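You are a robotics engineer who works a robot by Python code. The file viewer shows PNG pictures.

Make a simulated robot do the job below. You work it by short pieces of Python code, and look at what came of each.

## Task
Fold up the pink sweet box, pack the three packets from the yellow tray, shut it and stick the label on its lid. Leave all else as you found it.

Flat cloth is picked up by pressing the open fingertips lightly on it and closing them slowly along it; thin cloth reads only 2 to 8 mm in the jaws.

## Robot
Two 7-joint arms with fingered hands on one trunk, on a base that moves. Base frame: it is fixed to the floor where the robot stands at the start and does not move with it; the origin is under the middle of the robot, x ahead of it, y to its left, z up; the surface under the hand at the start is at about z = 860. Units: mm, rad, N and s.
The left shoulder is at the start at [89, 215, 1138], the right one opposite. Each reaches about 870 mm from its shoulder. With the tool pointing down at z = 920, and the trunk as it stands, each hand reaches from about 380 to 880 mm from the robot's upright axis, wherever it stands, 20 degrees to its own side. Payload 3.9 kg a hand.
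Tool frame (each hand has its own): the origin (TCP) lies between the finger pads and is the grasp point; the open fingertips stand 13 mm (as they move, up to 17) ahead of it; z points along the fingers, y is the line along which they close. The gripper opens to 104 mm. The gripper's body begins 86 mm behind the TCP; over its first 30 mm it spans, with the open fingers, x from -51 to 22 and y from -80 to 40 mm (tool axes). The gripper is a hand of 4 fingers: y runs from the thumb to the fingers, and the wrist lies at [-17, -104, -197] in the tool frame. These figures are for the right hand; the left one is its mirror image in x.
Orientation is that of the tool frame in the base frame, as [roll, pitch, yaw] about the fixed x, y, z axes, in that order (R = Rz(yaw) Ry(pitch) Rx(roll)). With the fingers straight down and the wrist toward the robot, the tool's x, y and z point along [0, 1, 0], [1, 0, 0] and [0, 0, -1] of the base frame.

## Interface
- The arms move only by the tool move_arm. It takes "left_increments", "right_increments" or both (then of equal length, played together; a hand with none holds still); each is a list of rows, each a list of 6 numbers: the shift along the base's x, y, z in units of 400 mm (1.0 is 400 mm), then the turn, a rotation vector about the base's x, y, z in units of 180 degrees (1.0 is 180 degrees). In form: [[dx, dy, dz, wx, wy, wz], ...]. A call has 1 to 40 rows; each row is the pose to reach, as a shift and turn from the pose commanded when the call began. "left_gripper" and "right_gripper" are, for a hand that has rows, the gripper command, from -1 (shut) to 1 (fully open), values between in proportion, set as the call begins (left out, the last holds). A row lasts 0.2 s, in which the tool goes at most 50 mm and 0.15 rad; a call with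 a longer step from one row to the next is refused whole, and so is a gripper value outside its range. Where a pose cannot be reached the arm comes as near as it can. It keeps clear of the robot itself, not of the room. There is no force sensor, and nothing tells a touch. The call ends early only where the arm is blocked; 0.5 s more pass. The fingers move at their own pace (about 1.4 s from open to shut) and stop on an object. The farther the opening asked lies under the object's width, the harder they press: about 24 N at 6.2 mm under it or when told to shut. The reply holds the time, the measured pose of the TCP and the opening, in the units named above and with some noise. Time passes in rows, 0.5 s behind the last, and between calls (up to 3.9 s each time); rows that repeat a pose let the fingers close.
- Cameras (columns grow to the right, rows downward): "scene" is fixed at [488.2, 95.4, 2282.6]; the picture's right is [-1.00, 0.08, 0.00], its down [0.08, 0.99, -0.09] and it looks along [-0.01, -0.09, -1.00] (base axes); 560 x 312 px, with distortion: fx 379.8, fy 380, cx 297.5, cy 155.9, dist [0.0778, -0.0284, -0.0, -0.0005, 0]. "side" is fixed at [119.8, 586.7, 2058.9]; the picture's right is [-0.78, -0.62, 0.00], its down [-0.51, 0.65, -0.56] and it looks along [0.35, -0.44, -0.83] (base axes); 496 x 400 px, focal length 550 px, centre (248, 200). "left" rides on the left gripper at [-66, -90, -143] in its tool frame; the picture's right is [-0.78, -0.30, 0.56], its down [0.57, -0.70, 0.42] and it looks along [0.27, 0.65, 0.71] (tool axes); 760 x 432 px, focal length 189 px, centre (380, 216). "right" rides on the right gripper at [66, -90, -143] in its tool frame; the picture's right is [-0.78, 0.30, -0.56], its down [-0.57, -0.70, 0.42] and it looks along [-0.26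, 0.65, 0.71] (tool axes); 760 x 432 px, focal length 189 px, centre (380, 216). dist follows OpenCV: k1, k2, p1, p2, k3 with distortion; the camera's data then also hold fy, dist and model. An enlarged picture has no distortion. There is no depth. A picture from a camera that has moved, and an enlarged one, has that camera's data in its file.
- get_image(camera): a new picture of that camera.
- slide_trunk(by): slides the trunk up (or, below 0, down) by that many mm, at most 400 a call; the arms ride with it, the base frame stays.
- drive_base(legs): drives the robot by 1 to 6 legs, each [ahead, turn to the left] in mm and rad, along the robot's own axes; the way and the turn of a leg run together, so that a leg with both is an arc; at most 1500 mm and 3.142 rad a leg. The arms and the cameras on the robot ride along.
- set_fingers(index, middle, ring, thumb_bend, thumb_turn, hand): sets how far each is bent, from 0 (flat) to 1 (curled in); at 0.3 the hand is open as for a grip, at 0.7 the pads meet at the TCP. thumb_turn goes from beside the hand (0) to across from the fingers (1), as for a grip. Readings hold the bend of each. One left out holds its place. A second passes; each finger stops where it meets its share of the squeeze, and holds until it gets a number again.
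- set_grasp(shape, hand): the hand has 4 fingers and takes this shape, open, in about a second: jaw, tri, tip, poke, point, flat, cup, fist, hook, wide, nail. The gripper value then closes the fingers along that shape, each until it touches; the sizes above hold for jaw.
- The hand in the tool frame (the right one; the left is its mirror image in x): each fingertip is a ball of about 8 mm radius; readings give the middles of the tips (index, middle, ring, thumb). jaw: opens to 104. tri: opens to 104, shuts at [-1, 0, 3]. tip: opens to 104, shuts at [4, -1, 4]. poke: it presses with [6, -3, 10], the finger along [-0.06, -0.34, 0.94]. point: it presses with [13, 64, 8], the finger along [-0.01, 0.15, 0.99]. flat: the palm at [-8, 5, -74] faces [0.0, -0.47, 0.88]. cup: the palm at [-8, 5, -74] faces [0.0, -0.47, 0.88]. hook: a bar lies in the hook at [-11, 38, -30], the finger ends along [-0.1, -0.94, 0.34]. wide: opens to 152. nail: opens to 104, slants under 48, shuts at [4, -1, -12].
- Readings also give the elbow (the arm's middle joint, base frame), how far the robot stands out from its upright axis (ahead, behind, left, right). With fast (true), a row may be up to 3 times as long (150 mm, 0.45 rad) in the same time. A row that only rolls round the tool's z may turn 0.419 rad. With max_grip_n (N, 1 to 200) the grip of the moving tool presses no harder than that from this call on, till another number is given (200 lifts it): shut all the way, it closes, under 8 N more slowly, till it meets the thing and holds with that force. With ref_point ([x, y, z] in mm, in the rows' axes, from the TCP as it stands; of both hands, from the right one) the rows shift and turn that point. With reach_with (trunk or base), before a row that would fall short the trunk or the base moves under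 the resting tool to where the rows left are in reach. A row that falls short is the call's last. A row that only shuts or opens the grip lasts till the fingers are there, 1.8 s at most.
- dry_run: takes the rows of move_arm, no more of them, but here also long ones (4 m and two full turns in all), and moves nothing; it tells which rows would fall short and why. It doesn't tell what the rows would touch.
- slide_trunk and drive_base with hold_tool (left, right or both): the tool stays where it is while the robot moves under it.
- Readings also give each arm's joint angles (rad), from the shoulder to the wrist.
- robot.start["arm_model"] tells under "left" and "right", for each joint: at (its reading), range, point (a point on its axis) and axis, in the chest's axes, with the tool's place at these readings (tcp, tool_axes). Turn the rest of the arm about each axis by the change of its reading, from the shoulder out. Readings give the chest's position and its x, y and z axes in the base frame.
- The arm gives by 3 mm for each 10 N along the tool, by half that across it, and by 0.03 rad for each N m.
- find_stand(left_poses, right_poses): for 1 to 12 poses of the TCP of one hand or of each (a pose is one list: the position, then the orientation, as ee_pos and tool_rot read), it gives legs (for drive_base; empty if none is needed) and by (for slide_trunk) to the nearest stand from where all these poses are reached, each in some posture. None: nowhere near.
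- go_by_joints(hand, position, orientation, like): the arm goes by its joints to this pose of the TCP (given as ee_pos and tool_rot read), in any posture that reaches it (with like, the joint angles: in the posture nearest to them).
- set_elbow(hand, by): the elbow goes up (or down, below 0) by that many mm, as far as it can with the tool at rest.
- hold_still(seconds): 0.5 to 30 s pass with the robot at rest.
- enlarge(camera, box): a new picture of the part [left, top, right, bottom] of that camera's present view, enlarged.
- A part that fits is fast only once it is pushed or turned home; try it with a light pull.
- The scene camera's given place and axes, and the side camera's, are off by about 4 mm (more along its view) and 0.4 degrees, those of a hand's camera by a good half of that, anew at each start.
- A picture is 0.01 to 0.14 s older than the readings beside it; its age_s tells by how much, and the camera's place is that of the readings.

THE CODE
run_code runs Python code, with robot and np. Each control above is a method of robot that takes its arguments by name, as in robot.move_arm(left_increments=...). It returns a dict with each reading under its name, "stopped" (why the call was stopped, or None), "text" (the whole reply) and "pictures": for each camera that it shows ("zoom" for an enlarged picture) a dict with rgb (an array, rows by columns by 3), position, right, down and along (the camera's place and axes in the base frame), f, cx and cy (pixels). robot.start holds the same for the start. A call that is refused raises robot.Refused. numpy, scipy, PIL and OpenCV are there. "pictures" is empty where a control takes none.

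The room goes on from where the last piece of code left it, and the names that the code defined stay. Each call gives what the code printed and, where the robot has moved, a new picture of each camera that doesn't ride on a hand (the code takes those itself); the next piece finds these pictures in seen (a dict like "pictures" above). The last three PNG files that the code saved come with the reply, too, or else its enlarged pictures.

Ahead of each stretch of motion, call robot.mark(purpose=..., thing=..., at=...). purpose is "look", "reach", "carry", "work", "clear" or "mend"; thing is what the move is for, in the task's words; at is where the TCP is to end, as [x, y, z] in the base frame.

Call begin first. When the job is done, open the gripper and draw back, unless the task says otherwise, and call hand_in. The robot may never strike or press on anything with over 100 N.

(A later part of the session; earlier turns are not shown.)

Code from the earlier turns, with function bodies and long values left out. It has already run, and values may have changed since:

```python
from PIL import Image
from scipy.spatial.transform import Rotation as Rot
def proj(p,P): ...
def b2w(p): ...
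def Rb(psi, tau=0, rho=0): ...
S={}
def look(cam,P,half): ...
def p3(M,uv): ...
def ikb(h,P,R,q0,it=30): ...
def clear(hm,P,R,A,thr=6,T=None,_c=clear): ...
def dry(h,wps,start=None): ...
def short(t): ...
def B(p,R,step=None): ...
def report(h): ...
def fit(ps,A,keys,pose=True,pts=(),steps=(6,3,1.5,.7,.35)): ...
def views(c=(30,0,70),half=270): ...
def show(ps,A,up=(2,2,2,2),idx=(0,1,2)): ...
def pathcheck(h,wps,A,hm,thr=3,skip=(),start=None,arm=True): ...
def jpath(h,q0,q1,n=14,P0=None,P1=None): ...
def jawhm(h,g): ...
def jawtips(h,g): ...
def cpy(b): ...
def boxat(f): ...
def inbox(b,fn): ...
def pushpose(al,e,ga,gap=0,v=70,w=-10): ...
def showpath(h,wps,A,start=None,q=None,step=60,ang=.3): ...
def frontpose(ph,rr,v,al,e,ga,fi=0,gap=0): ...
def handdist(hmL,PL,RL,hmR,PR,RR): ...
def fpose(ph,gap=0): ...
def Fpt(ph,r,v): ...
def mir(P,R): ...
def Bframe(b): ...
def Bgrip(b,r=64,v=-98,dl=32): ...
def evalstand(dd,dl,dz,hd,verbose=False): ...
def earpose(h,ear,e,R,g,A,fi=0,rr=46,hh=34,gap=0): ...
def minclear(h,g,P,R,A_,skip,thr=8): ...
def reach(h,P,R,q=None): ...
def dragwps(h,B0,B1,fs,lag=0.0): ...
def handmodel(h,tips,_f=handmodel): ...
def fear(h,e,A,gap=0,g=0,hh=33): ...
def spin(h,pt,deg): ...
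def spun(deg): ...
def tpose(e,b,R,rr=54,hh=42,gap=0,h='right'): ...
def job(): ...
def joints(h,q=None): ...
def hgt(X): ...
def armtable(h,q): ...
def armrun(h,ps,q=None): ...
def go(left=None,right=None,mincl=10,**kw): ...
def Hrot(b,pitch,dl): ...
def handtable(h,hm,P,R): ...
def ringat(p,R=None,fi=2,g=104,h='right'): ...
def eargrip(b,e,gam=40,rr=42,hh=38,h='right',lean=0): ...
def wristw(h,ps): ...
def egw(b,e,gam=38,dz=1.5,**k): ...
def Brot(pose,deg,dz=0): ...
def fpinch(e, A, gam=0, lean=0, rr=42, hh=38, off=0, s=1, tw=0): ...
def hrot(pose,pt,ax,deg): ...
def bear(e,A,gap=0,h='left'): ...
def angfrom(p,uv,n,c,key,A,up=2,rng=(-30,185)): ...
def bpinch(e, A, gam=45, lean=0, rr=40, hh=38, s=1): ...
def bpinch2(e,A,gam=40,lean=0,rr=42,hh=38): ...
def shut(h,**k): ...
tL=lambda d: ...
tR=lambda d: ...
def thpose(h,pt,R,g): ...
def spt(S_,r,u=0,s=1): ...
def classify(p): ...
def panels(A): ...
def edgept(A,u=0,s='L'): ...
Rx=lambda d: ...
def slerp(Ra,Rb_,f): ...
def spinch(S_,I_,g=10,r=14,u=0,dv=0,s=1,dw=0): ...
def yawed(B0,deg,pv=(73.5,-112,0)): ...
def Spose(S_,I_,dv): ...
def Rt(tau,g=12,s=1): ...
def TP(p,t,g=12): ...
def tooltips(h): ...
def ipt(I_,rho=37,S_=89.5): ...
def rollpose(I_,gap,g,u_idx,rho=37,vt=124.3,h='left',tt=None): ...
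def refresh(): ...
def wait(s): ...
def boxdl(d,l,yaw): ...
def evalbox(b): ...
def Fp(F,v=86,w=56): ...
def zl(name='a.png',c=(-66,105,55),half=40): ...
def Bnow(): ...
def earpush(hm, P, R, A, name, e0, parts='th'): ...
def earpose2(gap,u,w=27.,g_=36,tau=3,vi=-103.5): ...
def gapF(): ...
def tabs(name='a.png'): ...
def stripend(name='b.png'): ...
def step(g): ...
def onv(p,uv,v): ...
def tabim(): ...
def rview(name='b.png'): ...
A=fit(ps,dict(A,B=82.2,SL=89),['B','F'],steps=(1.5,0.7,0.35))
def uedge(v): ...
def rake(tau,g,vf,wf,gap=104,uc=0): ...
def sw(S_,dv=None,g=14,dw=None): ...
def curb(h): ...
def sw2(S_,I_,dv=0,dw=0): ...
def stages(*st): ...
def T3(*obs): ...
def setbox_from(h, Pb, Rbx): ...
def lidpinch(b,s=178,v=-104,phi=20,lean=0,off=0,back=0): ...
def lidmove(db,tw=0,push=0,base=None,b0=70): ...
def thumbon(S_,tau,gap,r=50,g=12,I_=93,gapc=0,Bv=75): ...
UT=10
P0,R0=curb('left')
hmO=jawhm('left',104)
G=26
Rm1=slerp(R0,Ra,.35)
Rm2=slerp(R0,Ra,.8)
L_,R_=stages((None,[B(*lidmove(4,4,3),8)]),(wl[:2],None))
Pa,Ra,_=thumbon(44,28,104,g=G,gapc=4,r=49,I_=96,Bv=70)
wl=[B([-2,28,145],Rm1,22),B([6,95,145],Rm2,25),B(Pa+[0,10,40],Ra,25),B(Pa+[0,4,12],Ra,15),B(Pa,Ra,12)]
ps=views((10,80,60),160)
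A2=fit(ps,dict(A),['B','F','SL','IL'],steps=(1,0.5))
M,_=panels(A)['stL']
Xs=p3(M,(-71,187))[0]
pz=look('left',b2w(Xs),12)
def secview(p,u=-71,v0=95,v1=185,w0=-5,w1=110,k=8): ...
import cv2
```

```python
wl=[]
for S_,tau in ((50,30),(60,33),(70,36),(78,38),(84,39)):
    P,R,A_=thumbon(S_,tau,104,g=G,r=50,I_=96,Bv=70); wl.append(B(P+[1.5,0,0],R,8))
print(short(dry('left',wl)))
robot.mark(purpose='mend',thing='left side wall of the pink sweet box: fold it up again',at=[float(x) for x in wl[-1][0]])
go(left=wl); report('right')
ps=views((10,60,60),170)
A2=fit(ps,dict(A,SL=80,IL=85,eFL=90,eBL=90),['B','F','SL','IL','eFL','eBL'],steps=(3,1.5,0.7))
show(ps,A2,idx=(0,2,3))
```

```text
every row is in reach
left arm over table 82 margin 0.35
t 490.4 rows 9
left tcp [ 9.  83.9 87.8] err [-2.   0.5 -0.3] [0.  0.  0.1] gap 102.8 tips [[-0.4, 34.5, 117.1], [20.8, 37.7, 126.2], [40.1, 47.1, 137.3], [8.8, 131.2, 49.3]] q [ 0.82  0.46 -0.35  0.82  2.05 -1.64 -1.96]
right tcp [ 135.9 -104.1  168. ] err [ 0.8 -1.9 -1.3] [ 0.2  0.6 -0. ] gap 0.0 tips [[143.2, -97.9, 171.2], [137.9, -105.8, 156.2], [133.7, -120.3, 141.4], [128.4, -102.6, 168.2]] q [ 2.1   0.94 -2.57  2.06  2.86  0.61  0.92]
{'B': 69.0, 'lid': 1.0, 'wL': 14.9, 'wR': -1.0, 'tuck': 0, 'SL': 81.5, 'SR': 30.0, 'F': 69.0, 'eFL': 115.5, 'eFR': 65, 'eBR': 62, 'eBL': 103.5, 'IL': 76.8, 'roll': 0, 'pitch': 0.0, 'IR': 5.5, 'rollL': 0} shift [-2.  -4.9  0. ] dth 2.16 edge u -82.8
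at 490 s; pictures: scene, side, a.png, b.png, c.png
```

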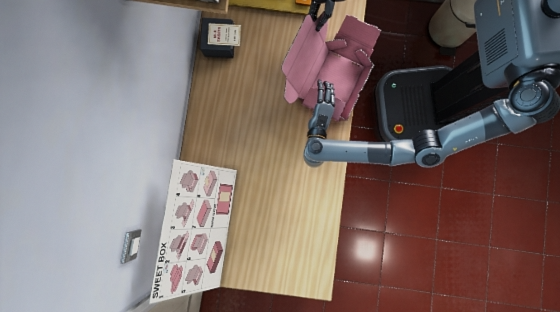

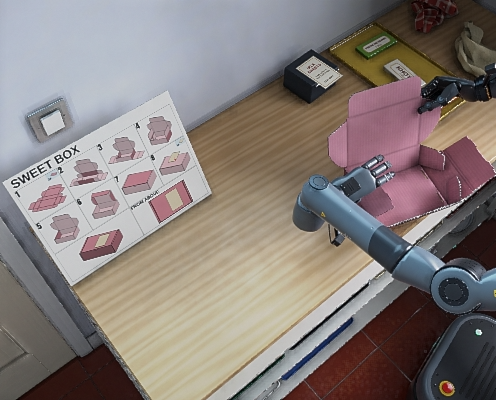

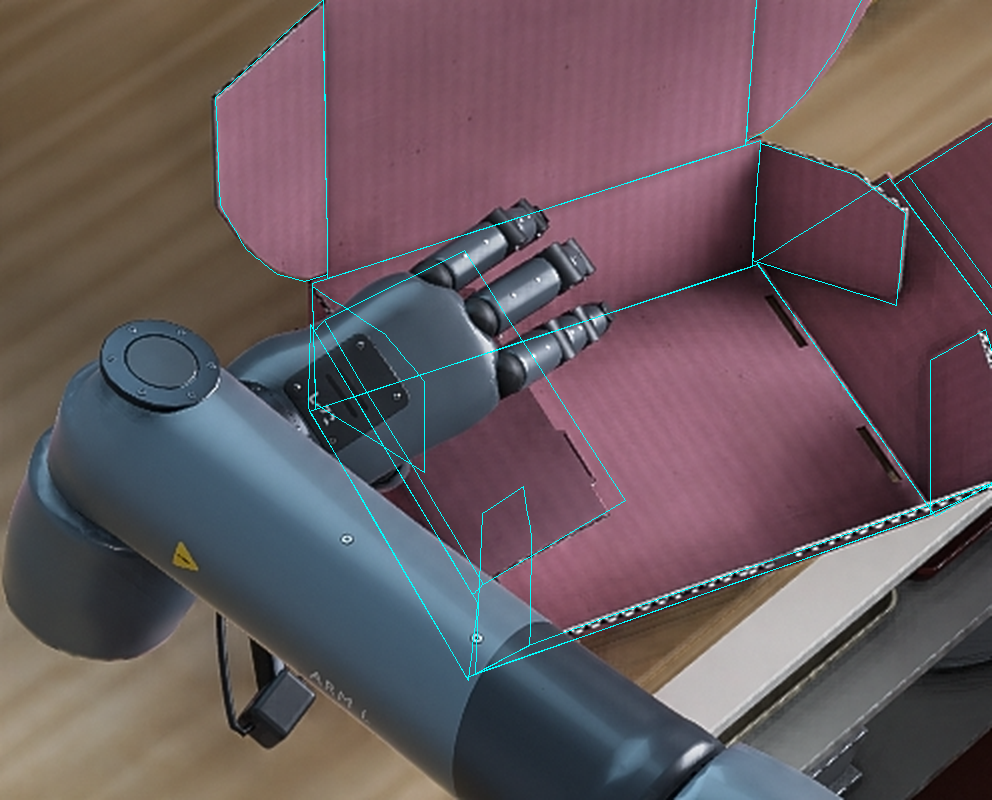

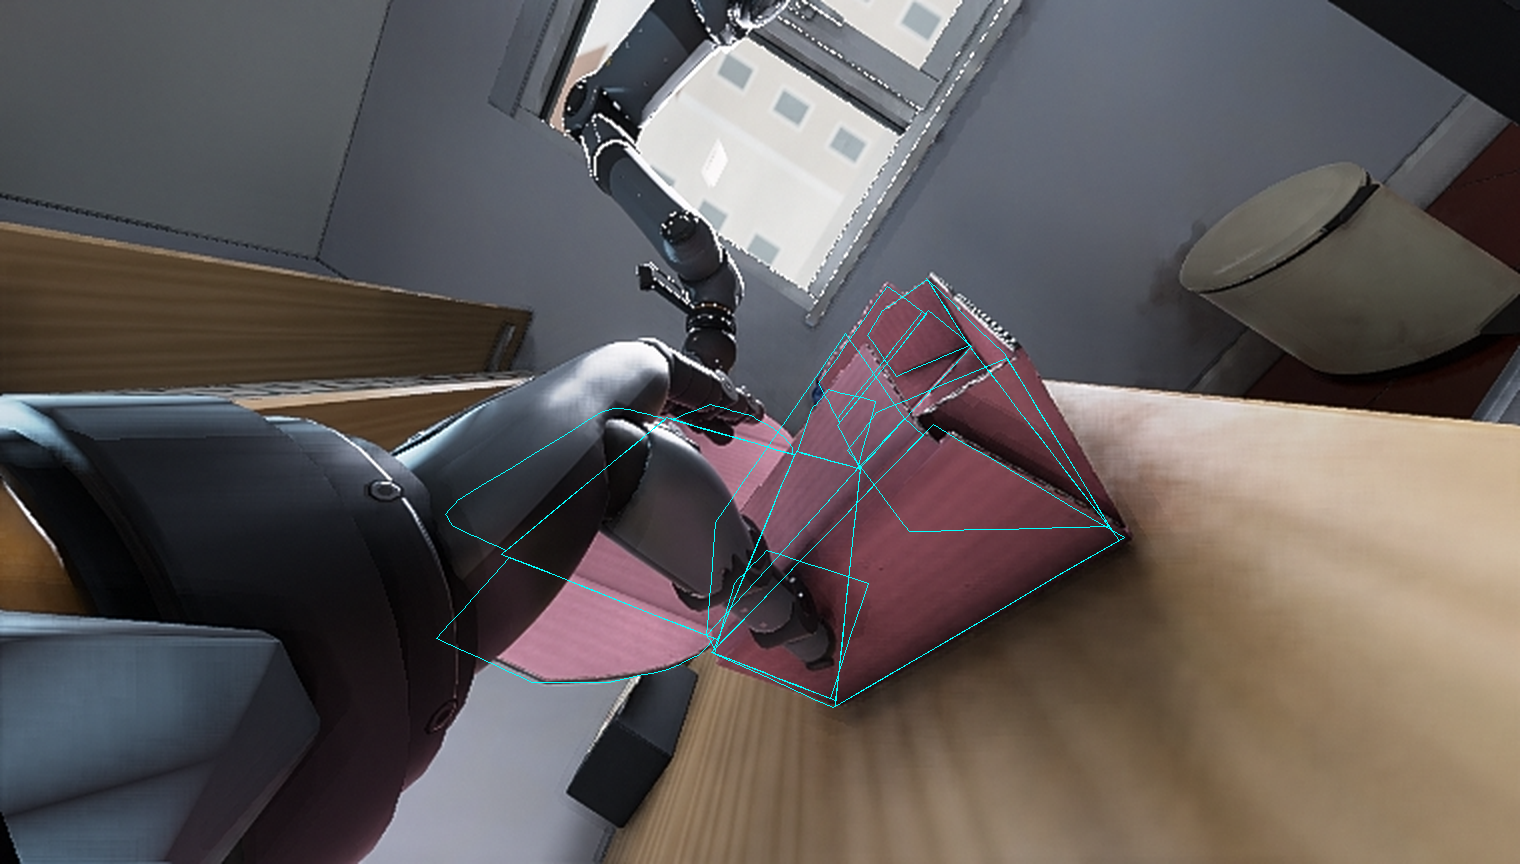

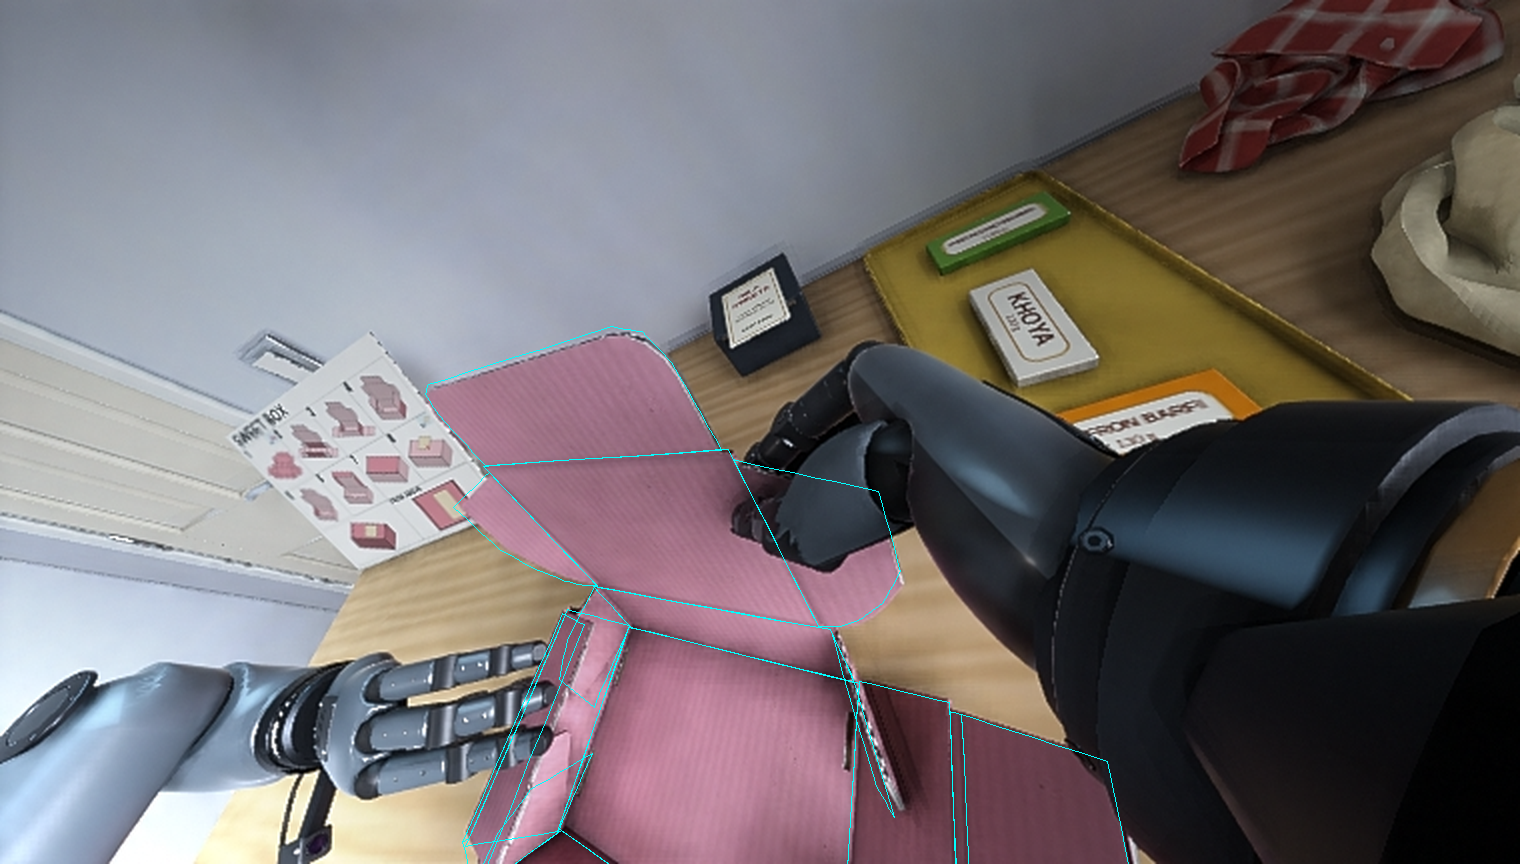

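```python
A.update(SL=77,IL=80,eFL=92,eBL=92)
print(curb('left')[0])
def th_(v,w,tau,gap,g,u=UT+1.5): return thpose('left',(u,v,w),Rt(tau,g,1),gap)
sch=[(78,[th_(130,50,43,78,26)]),(55,[th_(127.5,50,43,55,25)]),(47,[th_(125,50,40,47,24),th_(124,49,36,47,23)])]
for gap,pp in sch:
    P,R=pp[-1]; print(gap,(P+jawtips('left',gap)@R.T).round().tolist(),short(dry('left',[B(*p) for p in pp])))
print(ipt(68,40),ipt(90,38))
for gap,pp in sch[:2]: go(left=[B(*p,30) for p in pp],lg=gap)
ps=views((10,60,60),170)
A2=fit(ps,dict(A,SL=85,IL=75),['B','F','SL','IL'],steps=(3,1.5,0.7))
show(ps,A2,idx=(0,2,3))
```

```text
[16.4  87.68 88.1 ]
78 [[3.0, 57.0, 109.0], [22.0, 63.0, 116.0], [41.0, 72.0, 126.0], [12.0, 130.0, 50.0]] every row is in reach
55 [[3.0, 71.0, 94.0], [22.0, 77.0, 100.0], [41.0, 85.0, 110.0], [12.0, 128.0, 50.0]] every row is in reach
47 [[4.0, 69.0, 82.0], [22.0, 74.0, 88.0], [41.0, 81.0, 98.0], [12.0, 124.0, 49.0]] every row is in reach
[78.04 98.99] [72.77 83.82]
left arm over table 70 margin 0.34
t 491.2 rows 1
left tcp [ 8.5 96.9 83.1] err [-2.2  0.3 -0.4] [-0.4 -0.2 -0.1] gap 89.1 tips [[-0.8, 56.4, 109.4], [20.4, 62.8, 117.1], [38.7, 72.0, 126.8], [9.0, 140.6, 41.2]] q [ 0.83  0.44 -0.31  0.72  2.08 -1.67 -2.  ]
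left arm over table 65 margin 0.29
t 492.0 rows 1
left tcp [  9.4 102.7  76.5] err [-1.   0.   0.2] [-0.  -0.2  0. ] gap 54.1 tips [[2.0, 72.3, 94.1], [20.9, 77.3, 102.0], [38.4, 86.6, 109.7], [11.5, 125.8, 51.5]] q [ 0.89  0.42 -0.31  0.58  2.05 -1.72 -2.05]
{'B': 66.0, 'lid': 1.0, 'wL': 14.9, 'wR': -1.0, 'tuck': 0, 'SL': 82.0, 'SR': 30.0, 'F': 69.0, 'eFL': 92, 'eFR': 65, 'eBR': 62, 'eBL': 92, 'IL': 59.3, 'roll': 0, 'pitch': 0.0, 'IR': 5.5, 'rollL': 0} shift [-22.4 -26.6   0. ] dth 8.7 edge u -53.0
at 492 s; pictures: scene, side, a.png, b.png, c.png
```

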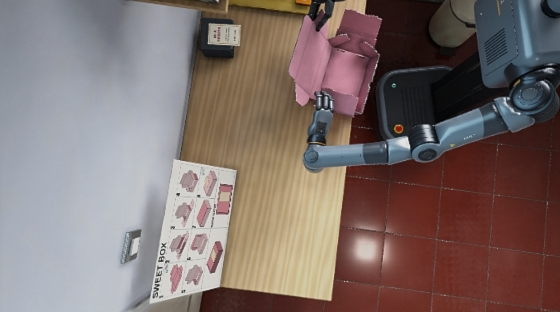

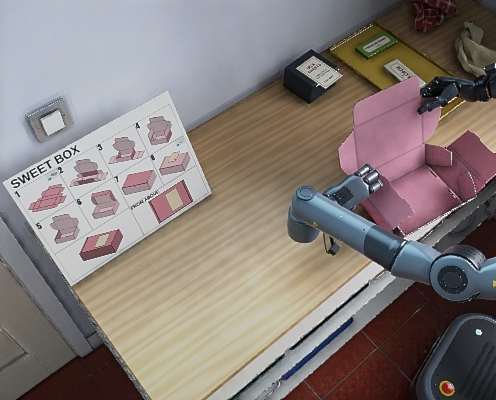

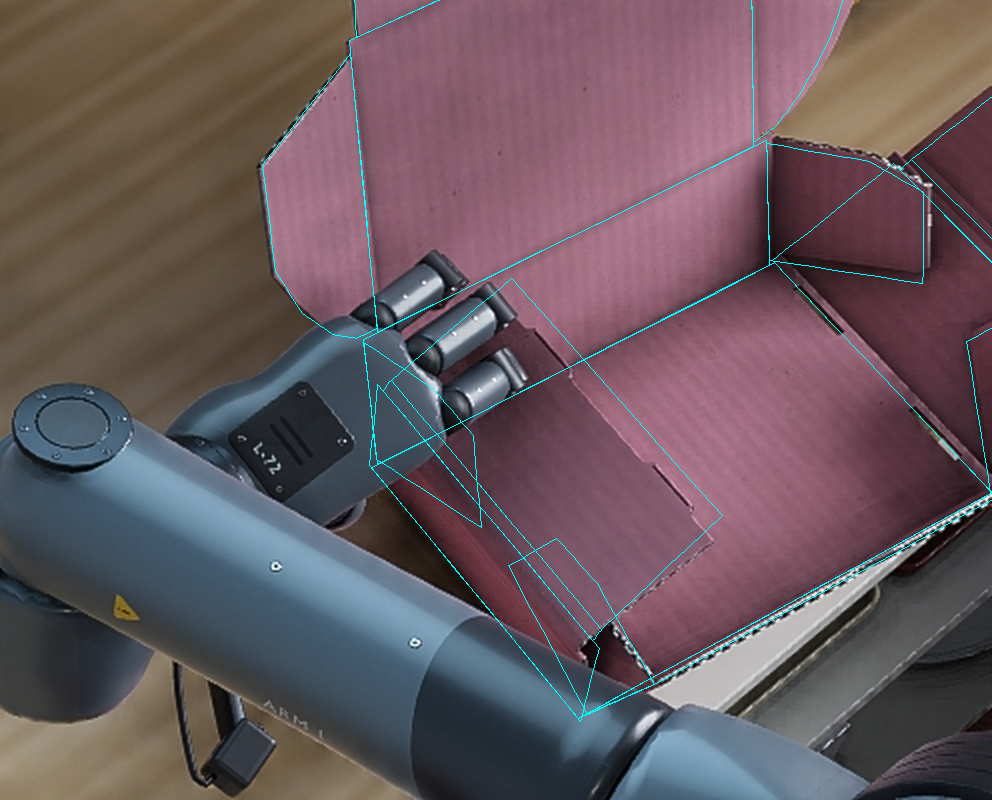

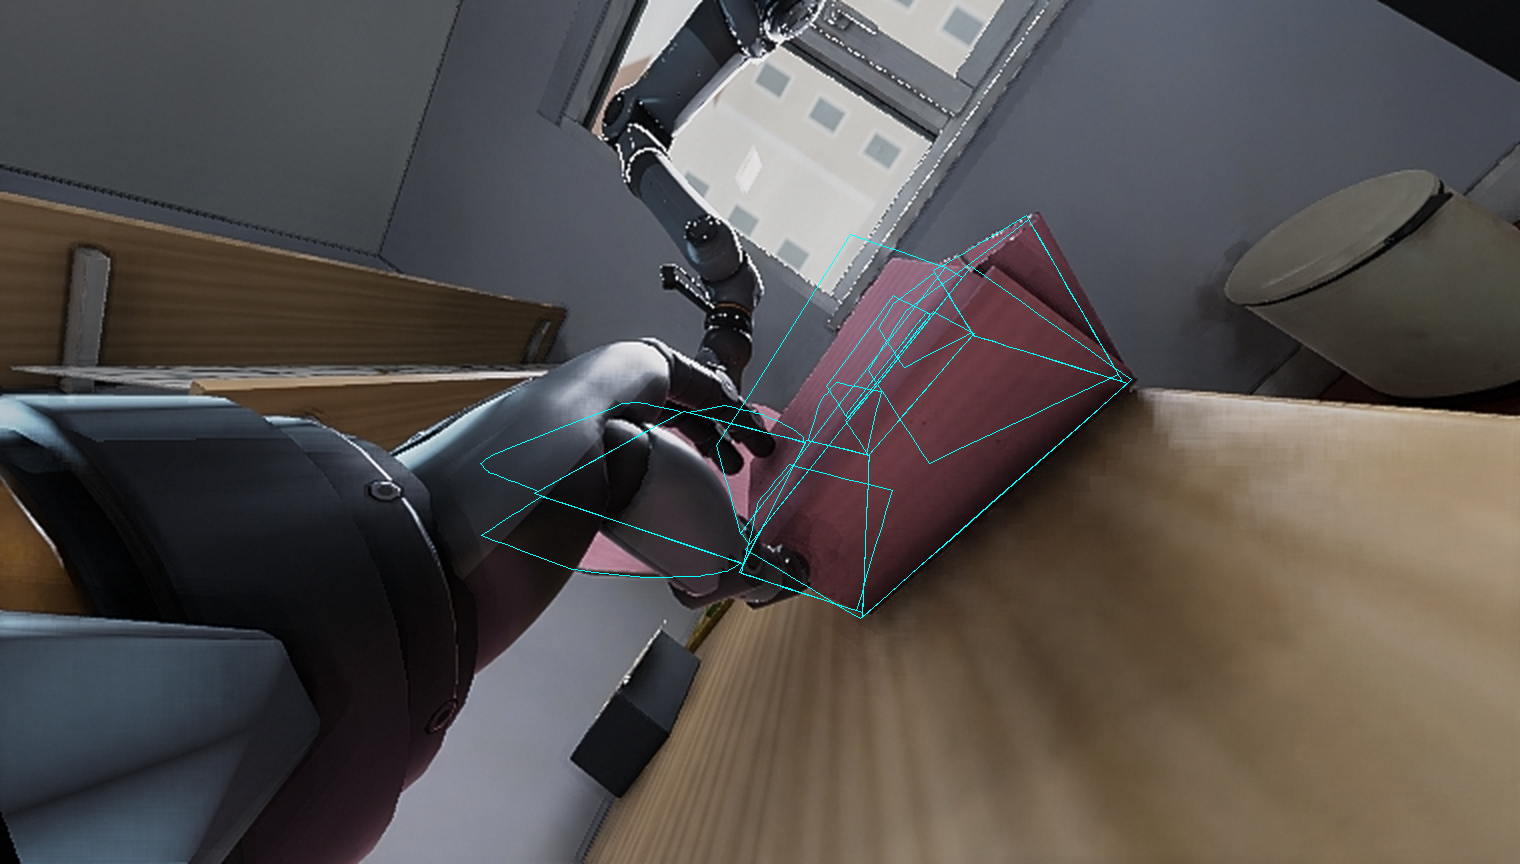

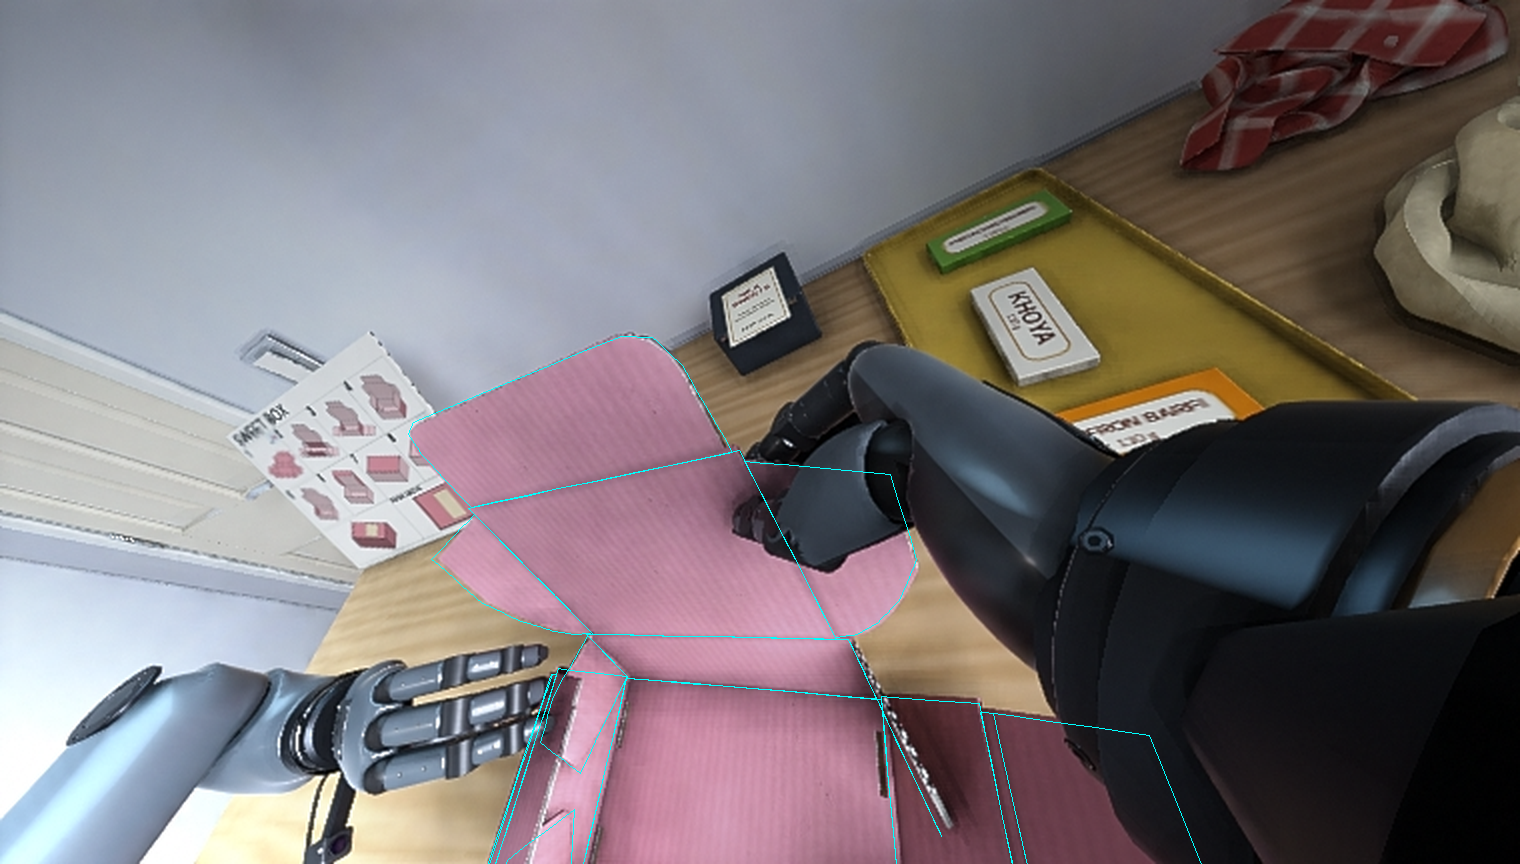

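```python
ps2=ps+[look('scene',b2w((0,-60,30)),250)]
A2=fit(ps2,dict(A2,SL=76,IL=78,wR=8,rollL=1,SR=30),['B','F','SL','IL','rollL','pitch','wR','SR','IR','eBR','eFR','lid'],steps=(2,1,0.5))
report('left');report('right'); print([round(uedge(v)) for v in (112,0,-115,-200)])
show(ps2,A2,idx=(0,4,2))
```

```text
{'B': 66.0, 'lid': 1.0, 'wL': 14.9, 'wR': 2.0, 'tuck': 0, 'SL': 75.0, 'SR': 33.0, 'F': 69.0, 'eFL': 92, 'eFR': 64.5, 'eBR': 64.5, 'eBL': 92, 'IL': 77.0, 'roll': 0, 'pitch': 0.0, 'IR': 3.5, 'rollL': 1.0} shift [-0.3 -2.7  0. ] dth -0.12 edge u -52.2
left tcp [ 51.1 125.8  76.5] err [-1.   0.2  0.2] [-0.1 -0.2  0. ] gap 54.1 tips [[39.2, 96.8, 94.1], [58.6, 99.0, 102.0], [77.3, 105.5, 109.7], [56.6, 148.3, 51.5]] q [ 0.89  0.42 -0.31  0.58  2.05 -1.72 -2.05]
right tcp [142.8 -97.1 167.6] err [-0.2 -1.5 -1.7] [0.3 0.6 0. ] gap 0.0 tips [[151.1, -92.3, 170.8], [144.4, -99.1, 155.8], [138.0, -111.4, 141.2], [135.7, -94.2, 167.8]] q [ 2.1   0.94 -2.57  2.06  2.85  0.61  0.92]
[-73, -53, -32, -17]
Traceback (most recent call last):
  File "code323", line 4, in <module>
    show(ps2,A2,idx=(0,4,2))
    ~~~~^^^^^^^^^^^^^^^^^^^^
  File "code48", line 58, in show
    for n,i in zip('abc',idx): overlay(ps[i],[],up=up[i],lines=boxlines(A)).save(n+'.png')
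                                                   ~~^^^
IndexError: tuple index out of range
at 492 s; pictures: a.png
```

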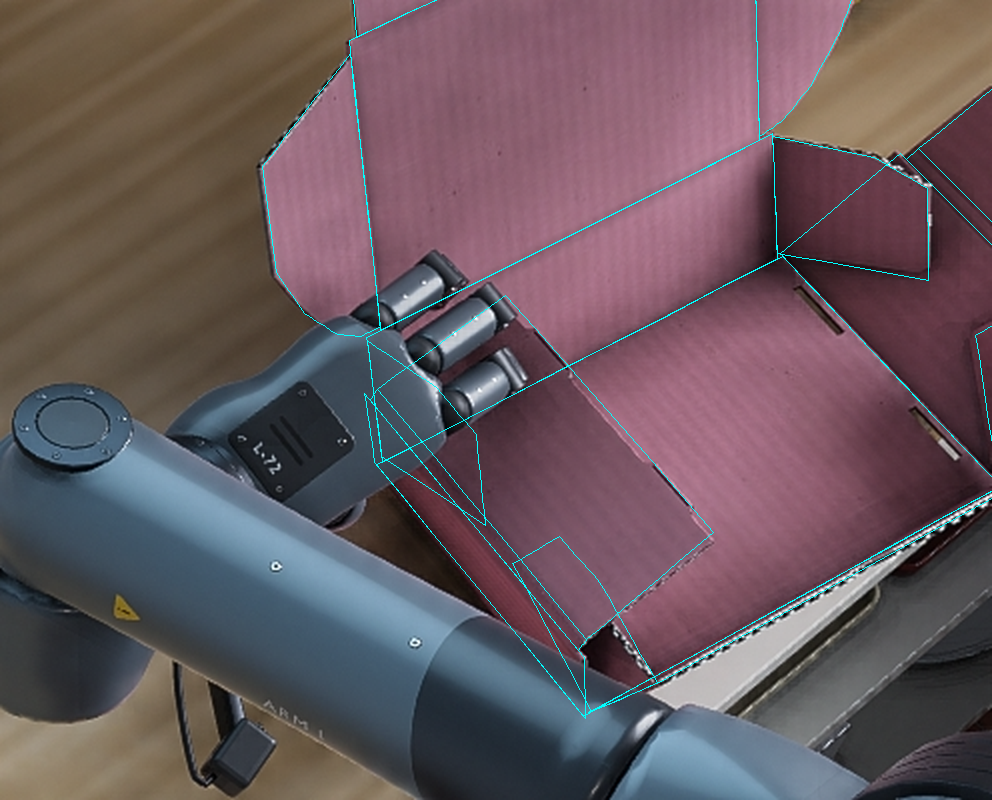

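```python
A.update(A2)
def idx_(pt,tau,gap,g,h='left'):
    R=Rt(tau,g,1 if h=='left' else -1); return np.array(pt,float)-R@jawtips(h,gap)[0],R
P0,R0=curb('left'); i0=P0+R0@jawtips('left',55)[0]; print(i0)
pp=[idx_(i0+[0,-4,-4],41,55,22),idx_(i0+[0,-10,-11],37,55,19)]
print([(p[0]+jawtips('left',55)@p[1].T).round().tolist() for p in pp],clear(jawhm('left',55),*pp[-1],dict(A,SL=84,IL=88,B=75),10))
go(left=[B(*p,4) for p in pp],ang=0.06); report('right')
ps=views((10,60,60),170)
A2=fit(ps,dict(A,SL=82,IL=84),['B','F','SL','IL','rollL'],steps=(2,1,0.5))
show(ps,A2,idx=(0,2,3))
```

```text
[40.49 95.4  94.27]
[[[40.0, 91.0, 90.0], [59.0, 97.0, 96.0], [79.0, 104.0, 105.0], [49.0, 149.0, 48.0]], [[40.0, 85.0, 83.0], [60.0, 90.0, 88.0], [80.0, 96.0, 97.0], [49.0, 146.0, 44.0]]] {'ring3-lid': 9.9, 'index3-IL': -5.6, 'middle3-IL': 0.1}
left arm over table 68 margin 0.4
t 493.5 rows 5
left tcp [ 46.8 117.6  71. ] err [-1.5 -0.7  2.9] [-1.   0.1 -0. ] gap 58.3 tips [[38.6, 82.0, 88.8], [58.9, 90.4, 92.3], [77.6, 96.1, 101.4], [48.0, 144.9, 46.2]] q [ 0.72  0.5  -0.36  0.98  2.02 -1.51 -1.82]
right tcp [141.9 -96.8 167.4] err [-1.1 -1.3 -1.8] [0.3 0.6 0. ] gap 0.0 tips [[150.3, -92.1, 170.7], [143.5, -98.8, 155.7], [137.2, -111.1, 141.1], [134.8, -94.0, 167.7]] q [ 2.1   0.94 -2.57  2.06  2.85  0.61  0.92]
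{'B': 66.0, 'lid': 1.0, 'wL': 14.9, 'wR': 2.0, 'tuck': 0, 'SL': 88.0, 'SR': 33.0, 'F': 69.0, 'eFL': 92, 'eFR': 64.5, 'eBR': 64.5, 'eBL': 92, 'IL': 54.0, 'roll': 0, 'pitch': 0.0, 'IR': 3.5, 'rollL': 1.0} shift [-0.6  0.   0. ] dth 0.25 edge u -51.6
at 493 s; pictures: scene, side, a.png, b.png, c.png
```

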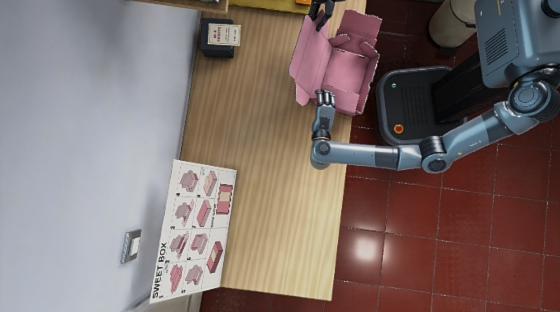

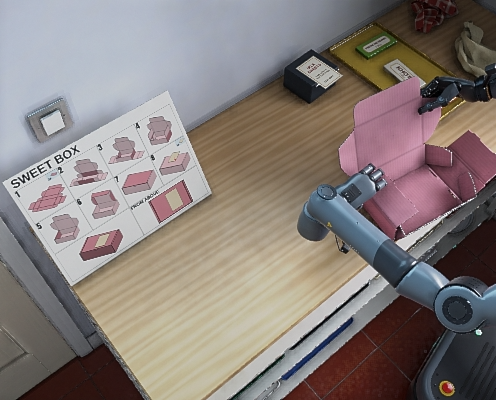

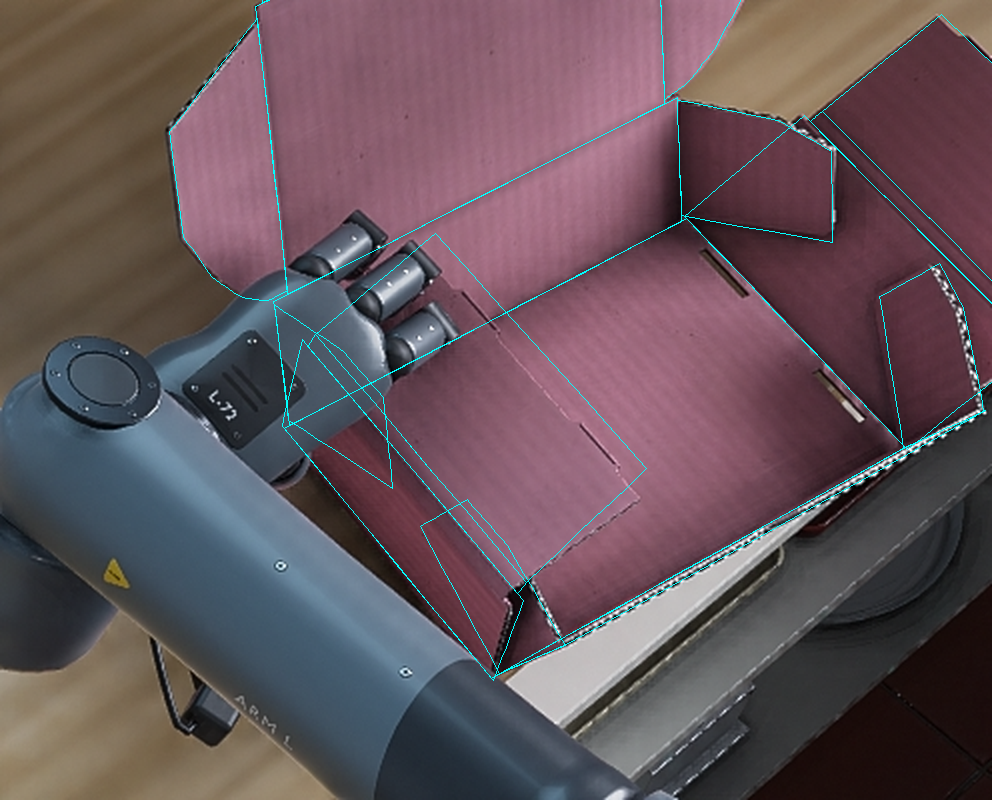

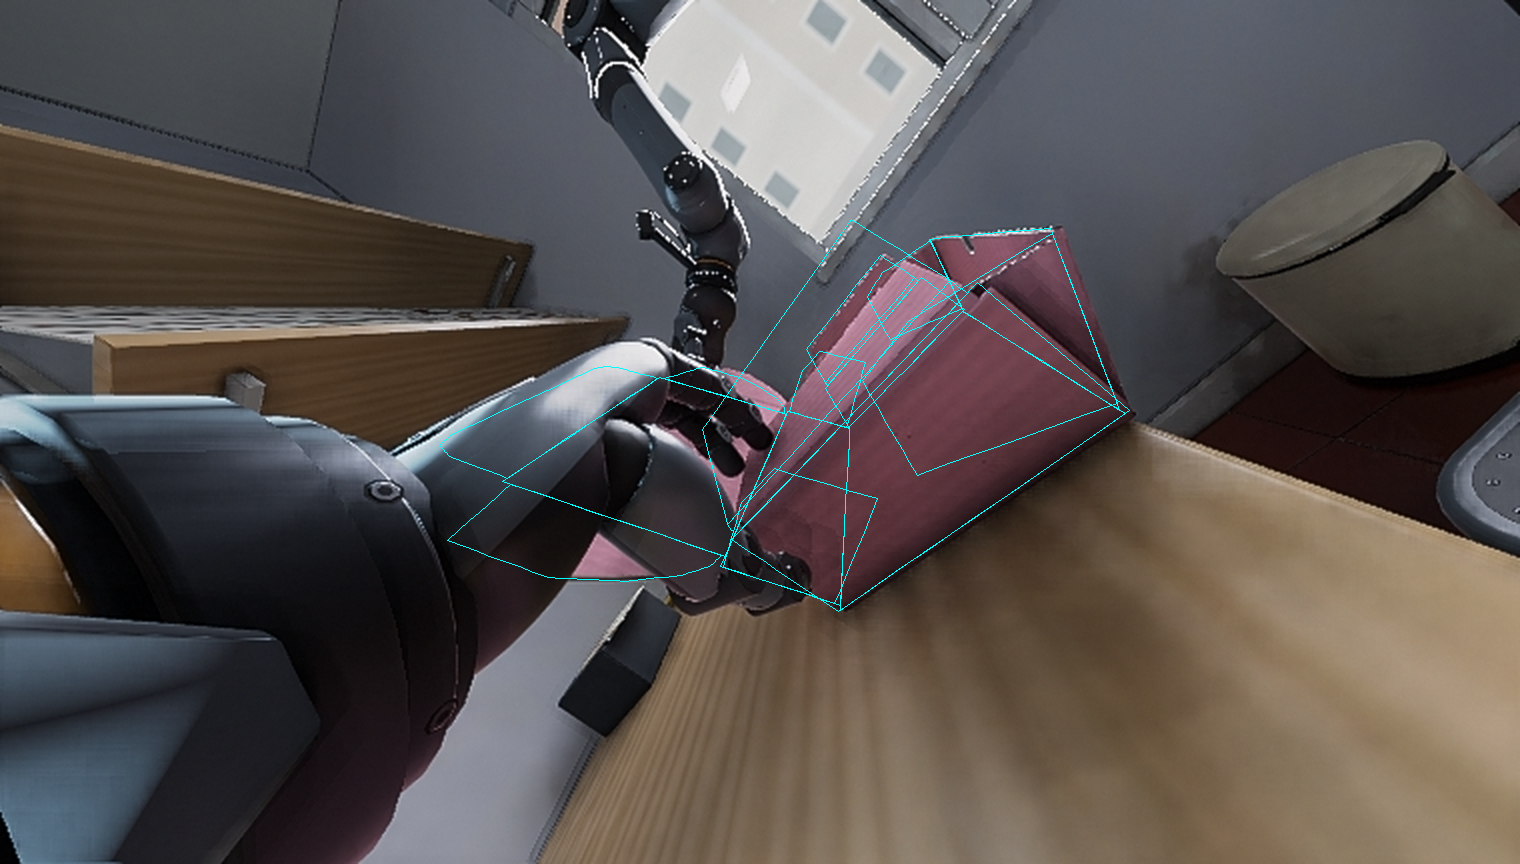

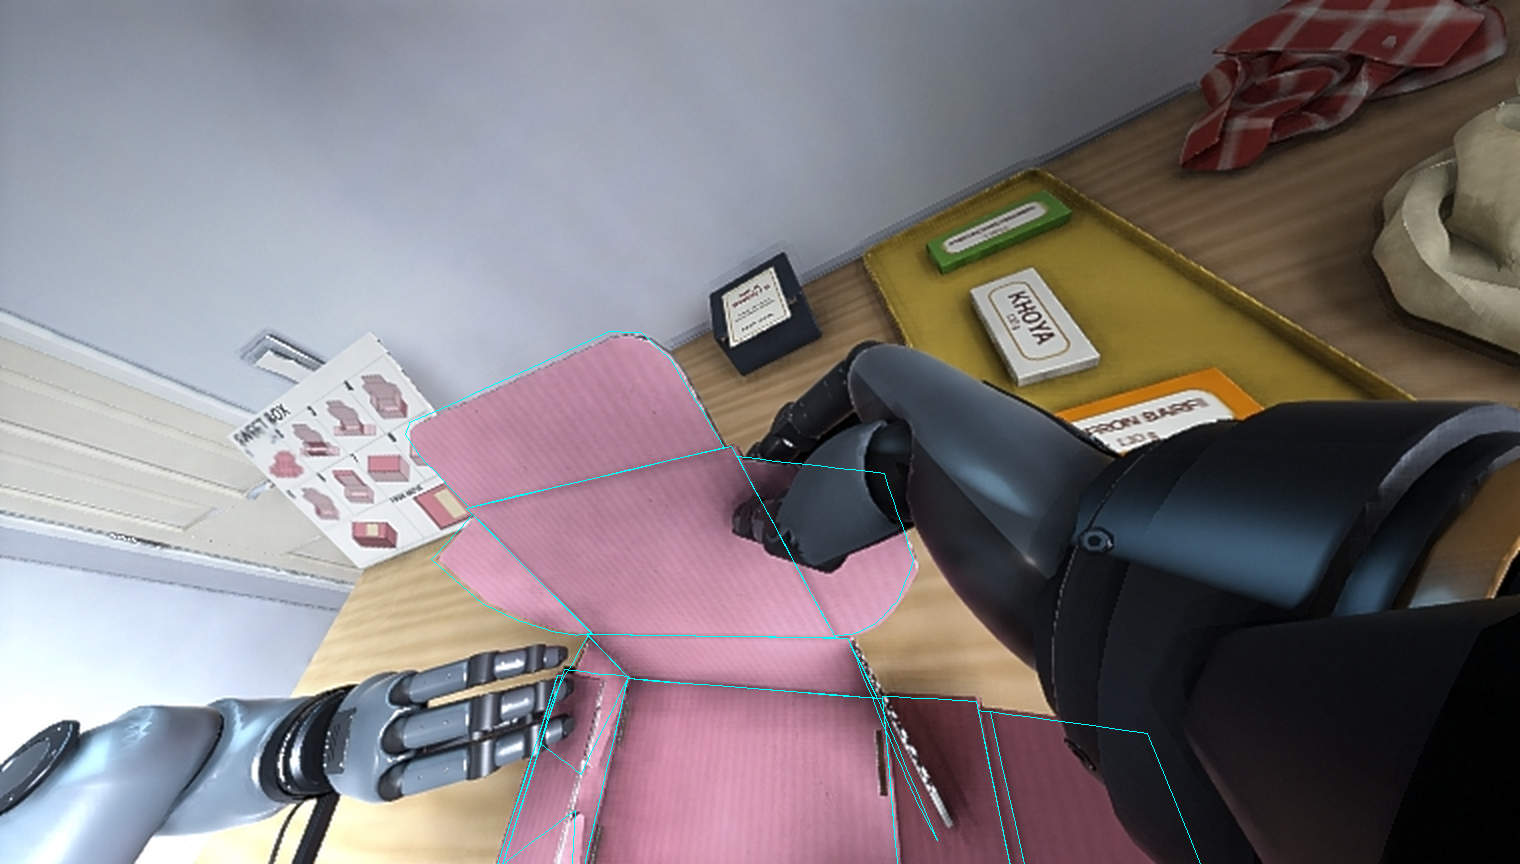

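```python
A.update(SL=83,IL=81,B=66,F=69,eFL=100,eBL=100)
qL=np.array(S['left_joint angles'])
for phi,lean in ((10,0),(30,0),(50,0),(30,15),(50,15),(30,-15),(50,-15),(65,0)):
    o=[]
    for b in (66,90):
        P,R=lidpinch(b,s=165,v=112,phi=phi,lean=lean); best=None
        for q0 in (qL,np.array([0.5,0.5,-0.5,1.2,0.3,-0.8,-1.8]),np.array([0.8,0.8,-1.2,1.2,0.5,-1.2,-1.0])):
            q,e,m,el=ikb('left',P,R,q0,60)
            if best is None or m-e/20>best[0]: best=(m-e/20,q,e)
        o.append((round(best[2]),best[1].round(2).tolist(),armtable('left',best[1])))
    print(phi,lean,lidpinch(90,s=165,v=112,phi=phi,lean=lean)[1][:,2].round(2),o)
```

```text
10 0 [-0.   -0.98 -0.17] [(0, [0.92, 0.41, -0.33, 0.79, 1.78, -1.26, 0.42], 146), (0, [0.53, 0.44, -0.13, 1.3, 1.83, -1.19, 0.17], 119)]
30 0 [-0.   -0.87 -0.5 ] [(0, [1.05, 0.47, -0.59, 0.82, 1.73, -1.27, 0.4], 210), (0, [0.59, 0.7, -0.42, 1.51, 1.76, -0.99, 0.27], 189)]
50 0 [-0.   -0.64 -0.77] [(0, [1.18, 0.51, -0.83, 0.88, 1.65, -1.27, 0.4], 267), (0, [0.59, 0.64, -0.4, 1.67, 1.29, -1.12, 0.42], 253)]
30 15 [-0.26 -0.84 -0.48] [(48, [1.2, 0.31, -0.39, 0.43, 1.59, -1.6, 0.22], 207), (0, [0.8, 0.6, -0.43, 1.18, 1.83, -1.32, 0.14], 198)]
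50 15 [-0.26 -0.62 -0.74] [(47, [1.4, 0.23, -0.73, 0.24, 1.61, -1.58, 0.1], 262), (0, [0.9, 0.77, -0.7, 1.42, 1.69, -1.18, 0.31], 266)]
30 -15 [ 0.26 -0.84 -0.48] [(0, [0.88, 0.71, -0.75, 1.33, 1.62, -0.87, 0.72], 219), (0, [0.35, 0.55, -0.26, 1.74, 1.39, -0.83, 0.42], 175)]
50 -15 [ 0.26 -0.62 -0.74] [(0, [1.0, 0.71, -0.87, 1.35, 1.44, -0.97, 0.7], 268), (0, [0.34, 0.26, -0.13, 1.83, 0.86, -1.14, 0.32], 227)]
65 0 [-0.   -0.42 -0.91] [(0, [1.26, 0.51, -0.98, 0.94, 1.55, -1.28, 0.41], 300), (0, [0.63, 0.67, -0.5, 1.77, 1.05, -1.17, 0.51], 282)]
at 493 s; pictures: none, as the robot has not moved
```

```python
PR0,RR0=curb('right'); hm32=jawhm('right',32); t32=jawtips('right',32)
Rf=Rb(20,40,-4)
def rF(th): return np.array(th,float)-Rf@t32[3],Rf
Pf,_=rF((-84,72,56)); print((Pf+t32@Rf.T).round(1))
print(clear(hm32,Pf,Rf,dict(A,F=90),10),handdist(jawhm('left',55),*curb('left'),hm32,Pf,Rf))
Pb=PR0-RR0[:,2]*88
Rm_=slerp(RR0,Rf,.35); Rm2=slerp(RR0,Rf,.75)
wr1=[B(Pb,RR0,18)]
wr2=[B([85,-205,205],Rm_,35),B([-40,-130,175],Rm2,40),B([-110,10,115],Rf,40),B(Pf+[-34,-4,6],Rf,25)]
print(dry('right',wr1+wr2)[:600])
q=showpath('right',wr1+wr2,A)
pathcheck('right',wr1+wr2,A,jawhm('right',36),thr=8,skip=('wR','lid'))
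```

```text
[[-51.6  95.2  85.3]
 [-45.1  76.9  86.6]
 [-40.1  56.9  90.9]
 [-84.   72.   56. ]]
{'th3-F': 1.4, 'index2-IL': 9.8, 'index3-IL': -6.2, 'middle2-IL': 5.6, 'middle3-IL': -7.4, 'ring2-IL': 5.2, 'ring3-IL': -7.1} (60, 'index1', 'middle2')
right hand would fall short: row 5, 6, 7, 8, 9, 10, 11, 12, 13, 14, 15, 16, 17, 18, 19 (row 5: joint 3, 5 at its end (1 is at the shoulder); short by 19.0 mm and 0.017 rad; another posture of the arm reaches the last pose; with reach_with the robot looks for a place from which the rows are in reach)
right fingertips at the last pose, as now bent (base frame): [[217.0, -190.0, 943.0], [215.0, -208.0, 942.0], [211.0, -227.0, 946.0], [205.0, -197.0, 935.0]]
[ 143. -111.  178.] 0 0.0 [ 2.12  1.04 -2.56  2.09  2.86  0.56  0.84] 155.0
[ 142. -127.  187.] 0 0.0 [ 2.13  1.13 -2.56  2.11  2.86  0.52  0.77] 170.0
[ 142. -142.  195.] 1 0.0 [ 2.15  1.23 -2.57  2.13  2.86  0.46  0.7 ] 184.0
[ 141. -157.  204.] 5 0.0 [ 2.16  1.33 -2.57  2.15  2.86  0.4   0.63] 198.0
[ 141. -173.  212.] 10 0.0 [ 2.17  1.43 -2.57  2.16  2.86  0.34  0.56] 210.0
[ 113. -189.  209.] 41 0.0 [ 2.14  1.53 -2.57  2.26  2.86  0.49  0.23] 200.0
[  85. -205.  205.] 56 0.0 [ 2.09  1.65 -2.57  2.41  2.86  0.67 -0.12] 191.0
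[  54. -186.  198.] 58 0.0 [ 2.07  1.56 -2.57  2.51  2.86  0.89 -0.23] 178.0
[  23. -168.  190.] 83 0.0 [ 2.07  1.41 -2.57  2.51  2.86  0.94 -0.26] 168.0
[  -9. -149.  182.] 134 0.0 [ 1.67  1.48 -2.16  2.51  2.86  1.21 -0.63] 145.0
[ -40. -130.  175.] 50 0.0 [-0.74 -0.23 -0.43  2.51  2.86  0.64 -3.  ] 168.0
[ -54. -102.  163.] 21 0.0 [-0.78 -0.17 -0.48  2.51  2.83  0.58 -3.  ] 171.0
[-68. -74. 151.] 0 0.0 [-0.85 -0.19 -0.63  2.51  2.62  0.54 -2.97] 190.0
[-82. -46. 139.] 0 0.03 [-0.41  0.18 -0.78  2.48  2.24  0.98 -2.4 ] 199.0
[-96. -18. 127.] 0 0.13 [-0.27  0.2  -0.91  2.38  2.11  1.11 -2.31] 200.0
[-110.   10.  115.] 0 0.24 [-0.18  0.17 -1.01  2.27  2.    1.18 -2.27] 205.0
[-107.   32.  103.] 0 0.34 [-0.12  0.12 -1.02  2.18  2.    1.21 -2.23] 197.0
[-105.   53.   92.] 0 0.44 [-0.06  0.08 -1.03  2.08  2.    1.22 -2.19] 189.0
[-102.   75.   80.] 0 0.43 [-0.01  0.03 -1.03  1.98  1.99  1.23 -2.15] 181.0
right clear: {'middle3-IL': (1.4, 1.0), 'ring3-IL': (-0.7, 1.0)} | right hand would fall short: row 5, 6, 7, 8, 9, 10, 11, 12, 13, 14, 15, 16, 17, 18, 19 (row 5: joint 3, 5 at its end (1 is at the shoulder); short by 19.0 mm and 0.017 ra
at 493 s; pictures: scene, side
```

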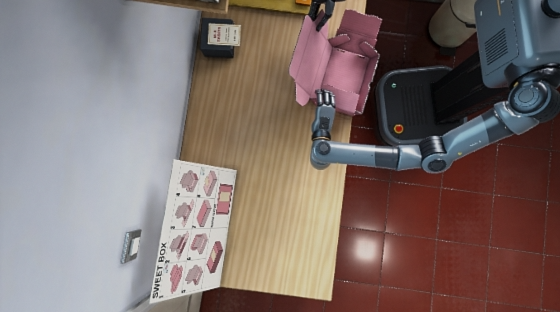

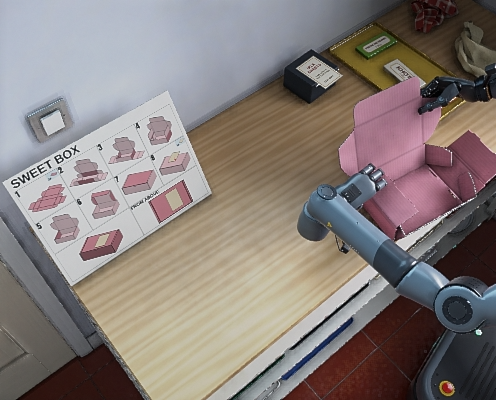

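```python
def Ry_(d): return Rot.from_rotvec([0,np.radians(d),0]).as_matrix()
cands={}
for d1,d2,pos in ((12,30,(195,-190,190)),(14,36,(205,-195,185)),(10,26,(180,-195,200)),(16,40,(190,-200,200))):
    Ra_=Ry_(d1)@RR0; Rb2=Ry_(d2)@RR0
    w1_=[B(PR0-RR0[:,2]*45+[4,0,0],Ra_,18),B(pos,Rb2,18)]
    for name,mid in (('a',[B([70,-200,185],slerp(Rb2,Rb(50,10,0),.6),40),B([-40,-110,165],Rb(45,22,0),40)]),('b',[B([90,-215,200],slerp(Rb2,Rf,.4),40),B([-40,-130,175],slerp(Rb2,Rf,.8),40)])):
        w=w1_+mid+[B([-110,10,120],Rf,40),B(Pf+[-34,-4,12],Rf,25)]
        t=short(dry('right',w)); print(d1,d2,name,t[:110]); cands[(d1,d2,name)]=w
```

```text
12 30 a right hand would fall short: row 17, 18, 19 (row 17: joint 3, 4 at its end (1 is at the shoulder); short by 27
12 30 b right hand would fall short: row 13, 14, 15, 16, 17, 18, 19, 20, 21 (row 13: joint 3, 4 at its end (1 is at th
14 36 a right hand would fall short: row 17, 18, 19 (row 17: joint 3, 4 at its end (1 is at the shoulder); short by 27
14 36 b right hand would fall short: row 13, 14, 15, 16, 17, 18, 19, 20, 21 (row 13: joint 3, 4 at its end (1 is at th
10 26 a right hand would fall short: row 16, 17, 18 (row 16: joint 3, 4 at its end (1 is at the shoulder); short by 26
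10 26 b right hand would fall short: row 8, 12, 13, 14, 15, 16, 17, 18, 19, 20 (row 8: joint 3 at its end (1 is at the
16 40 a right hand would fall short: row 17, 18, 19 (row 17: joint 3, 4 at its end (1 is at the shoulder); short by 28
16 40 b right hand would fall short: row 14, 15, 16, 17, 18, 19, 20, 21, 22 (row 14: joint 3, 4 at its end (1 is at th
at 493 s; pictures: scene, side
```

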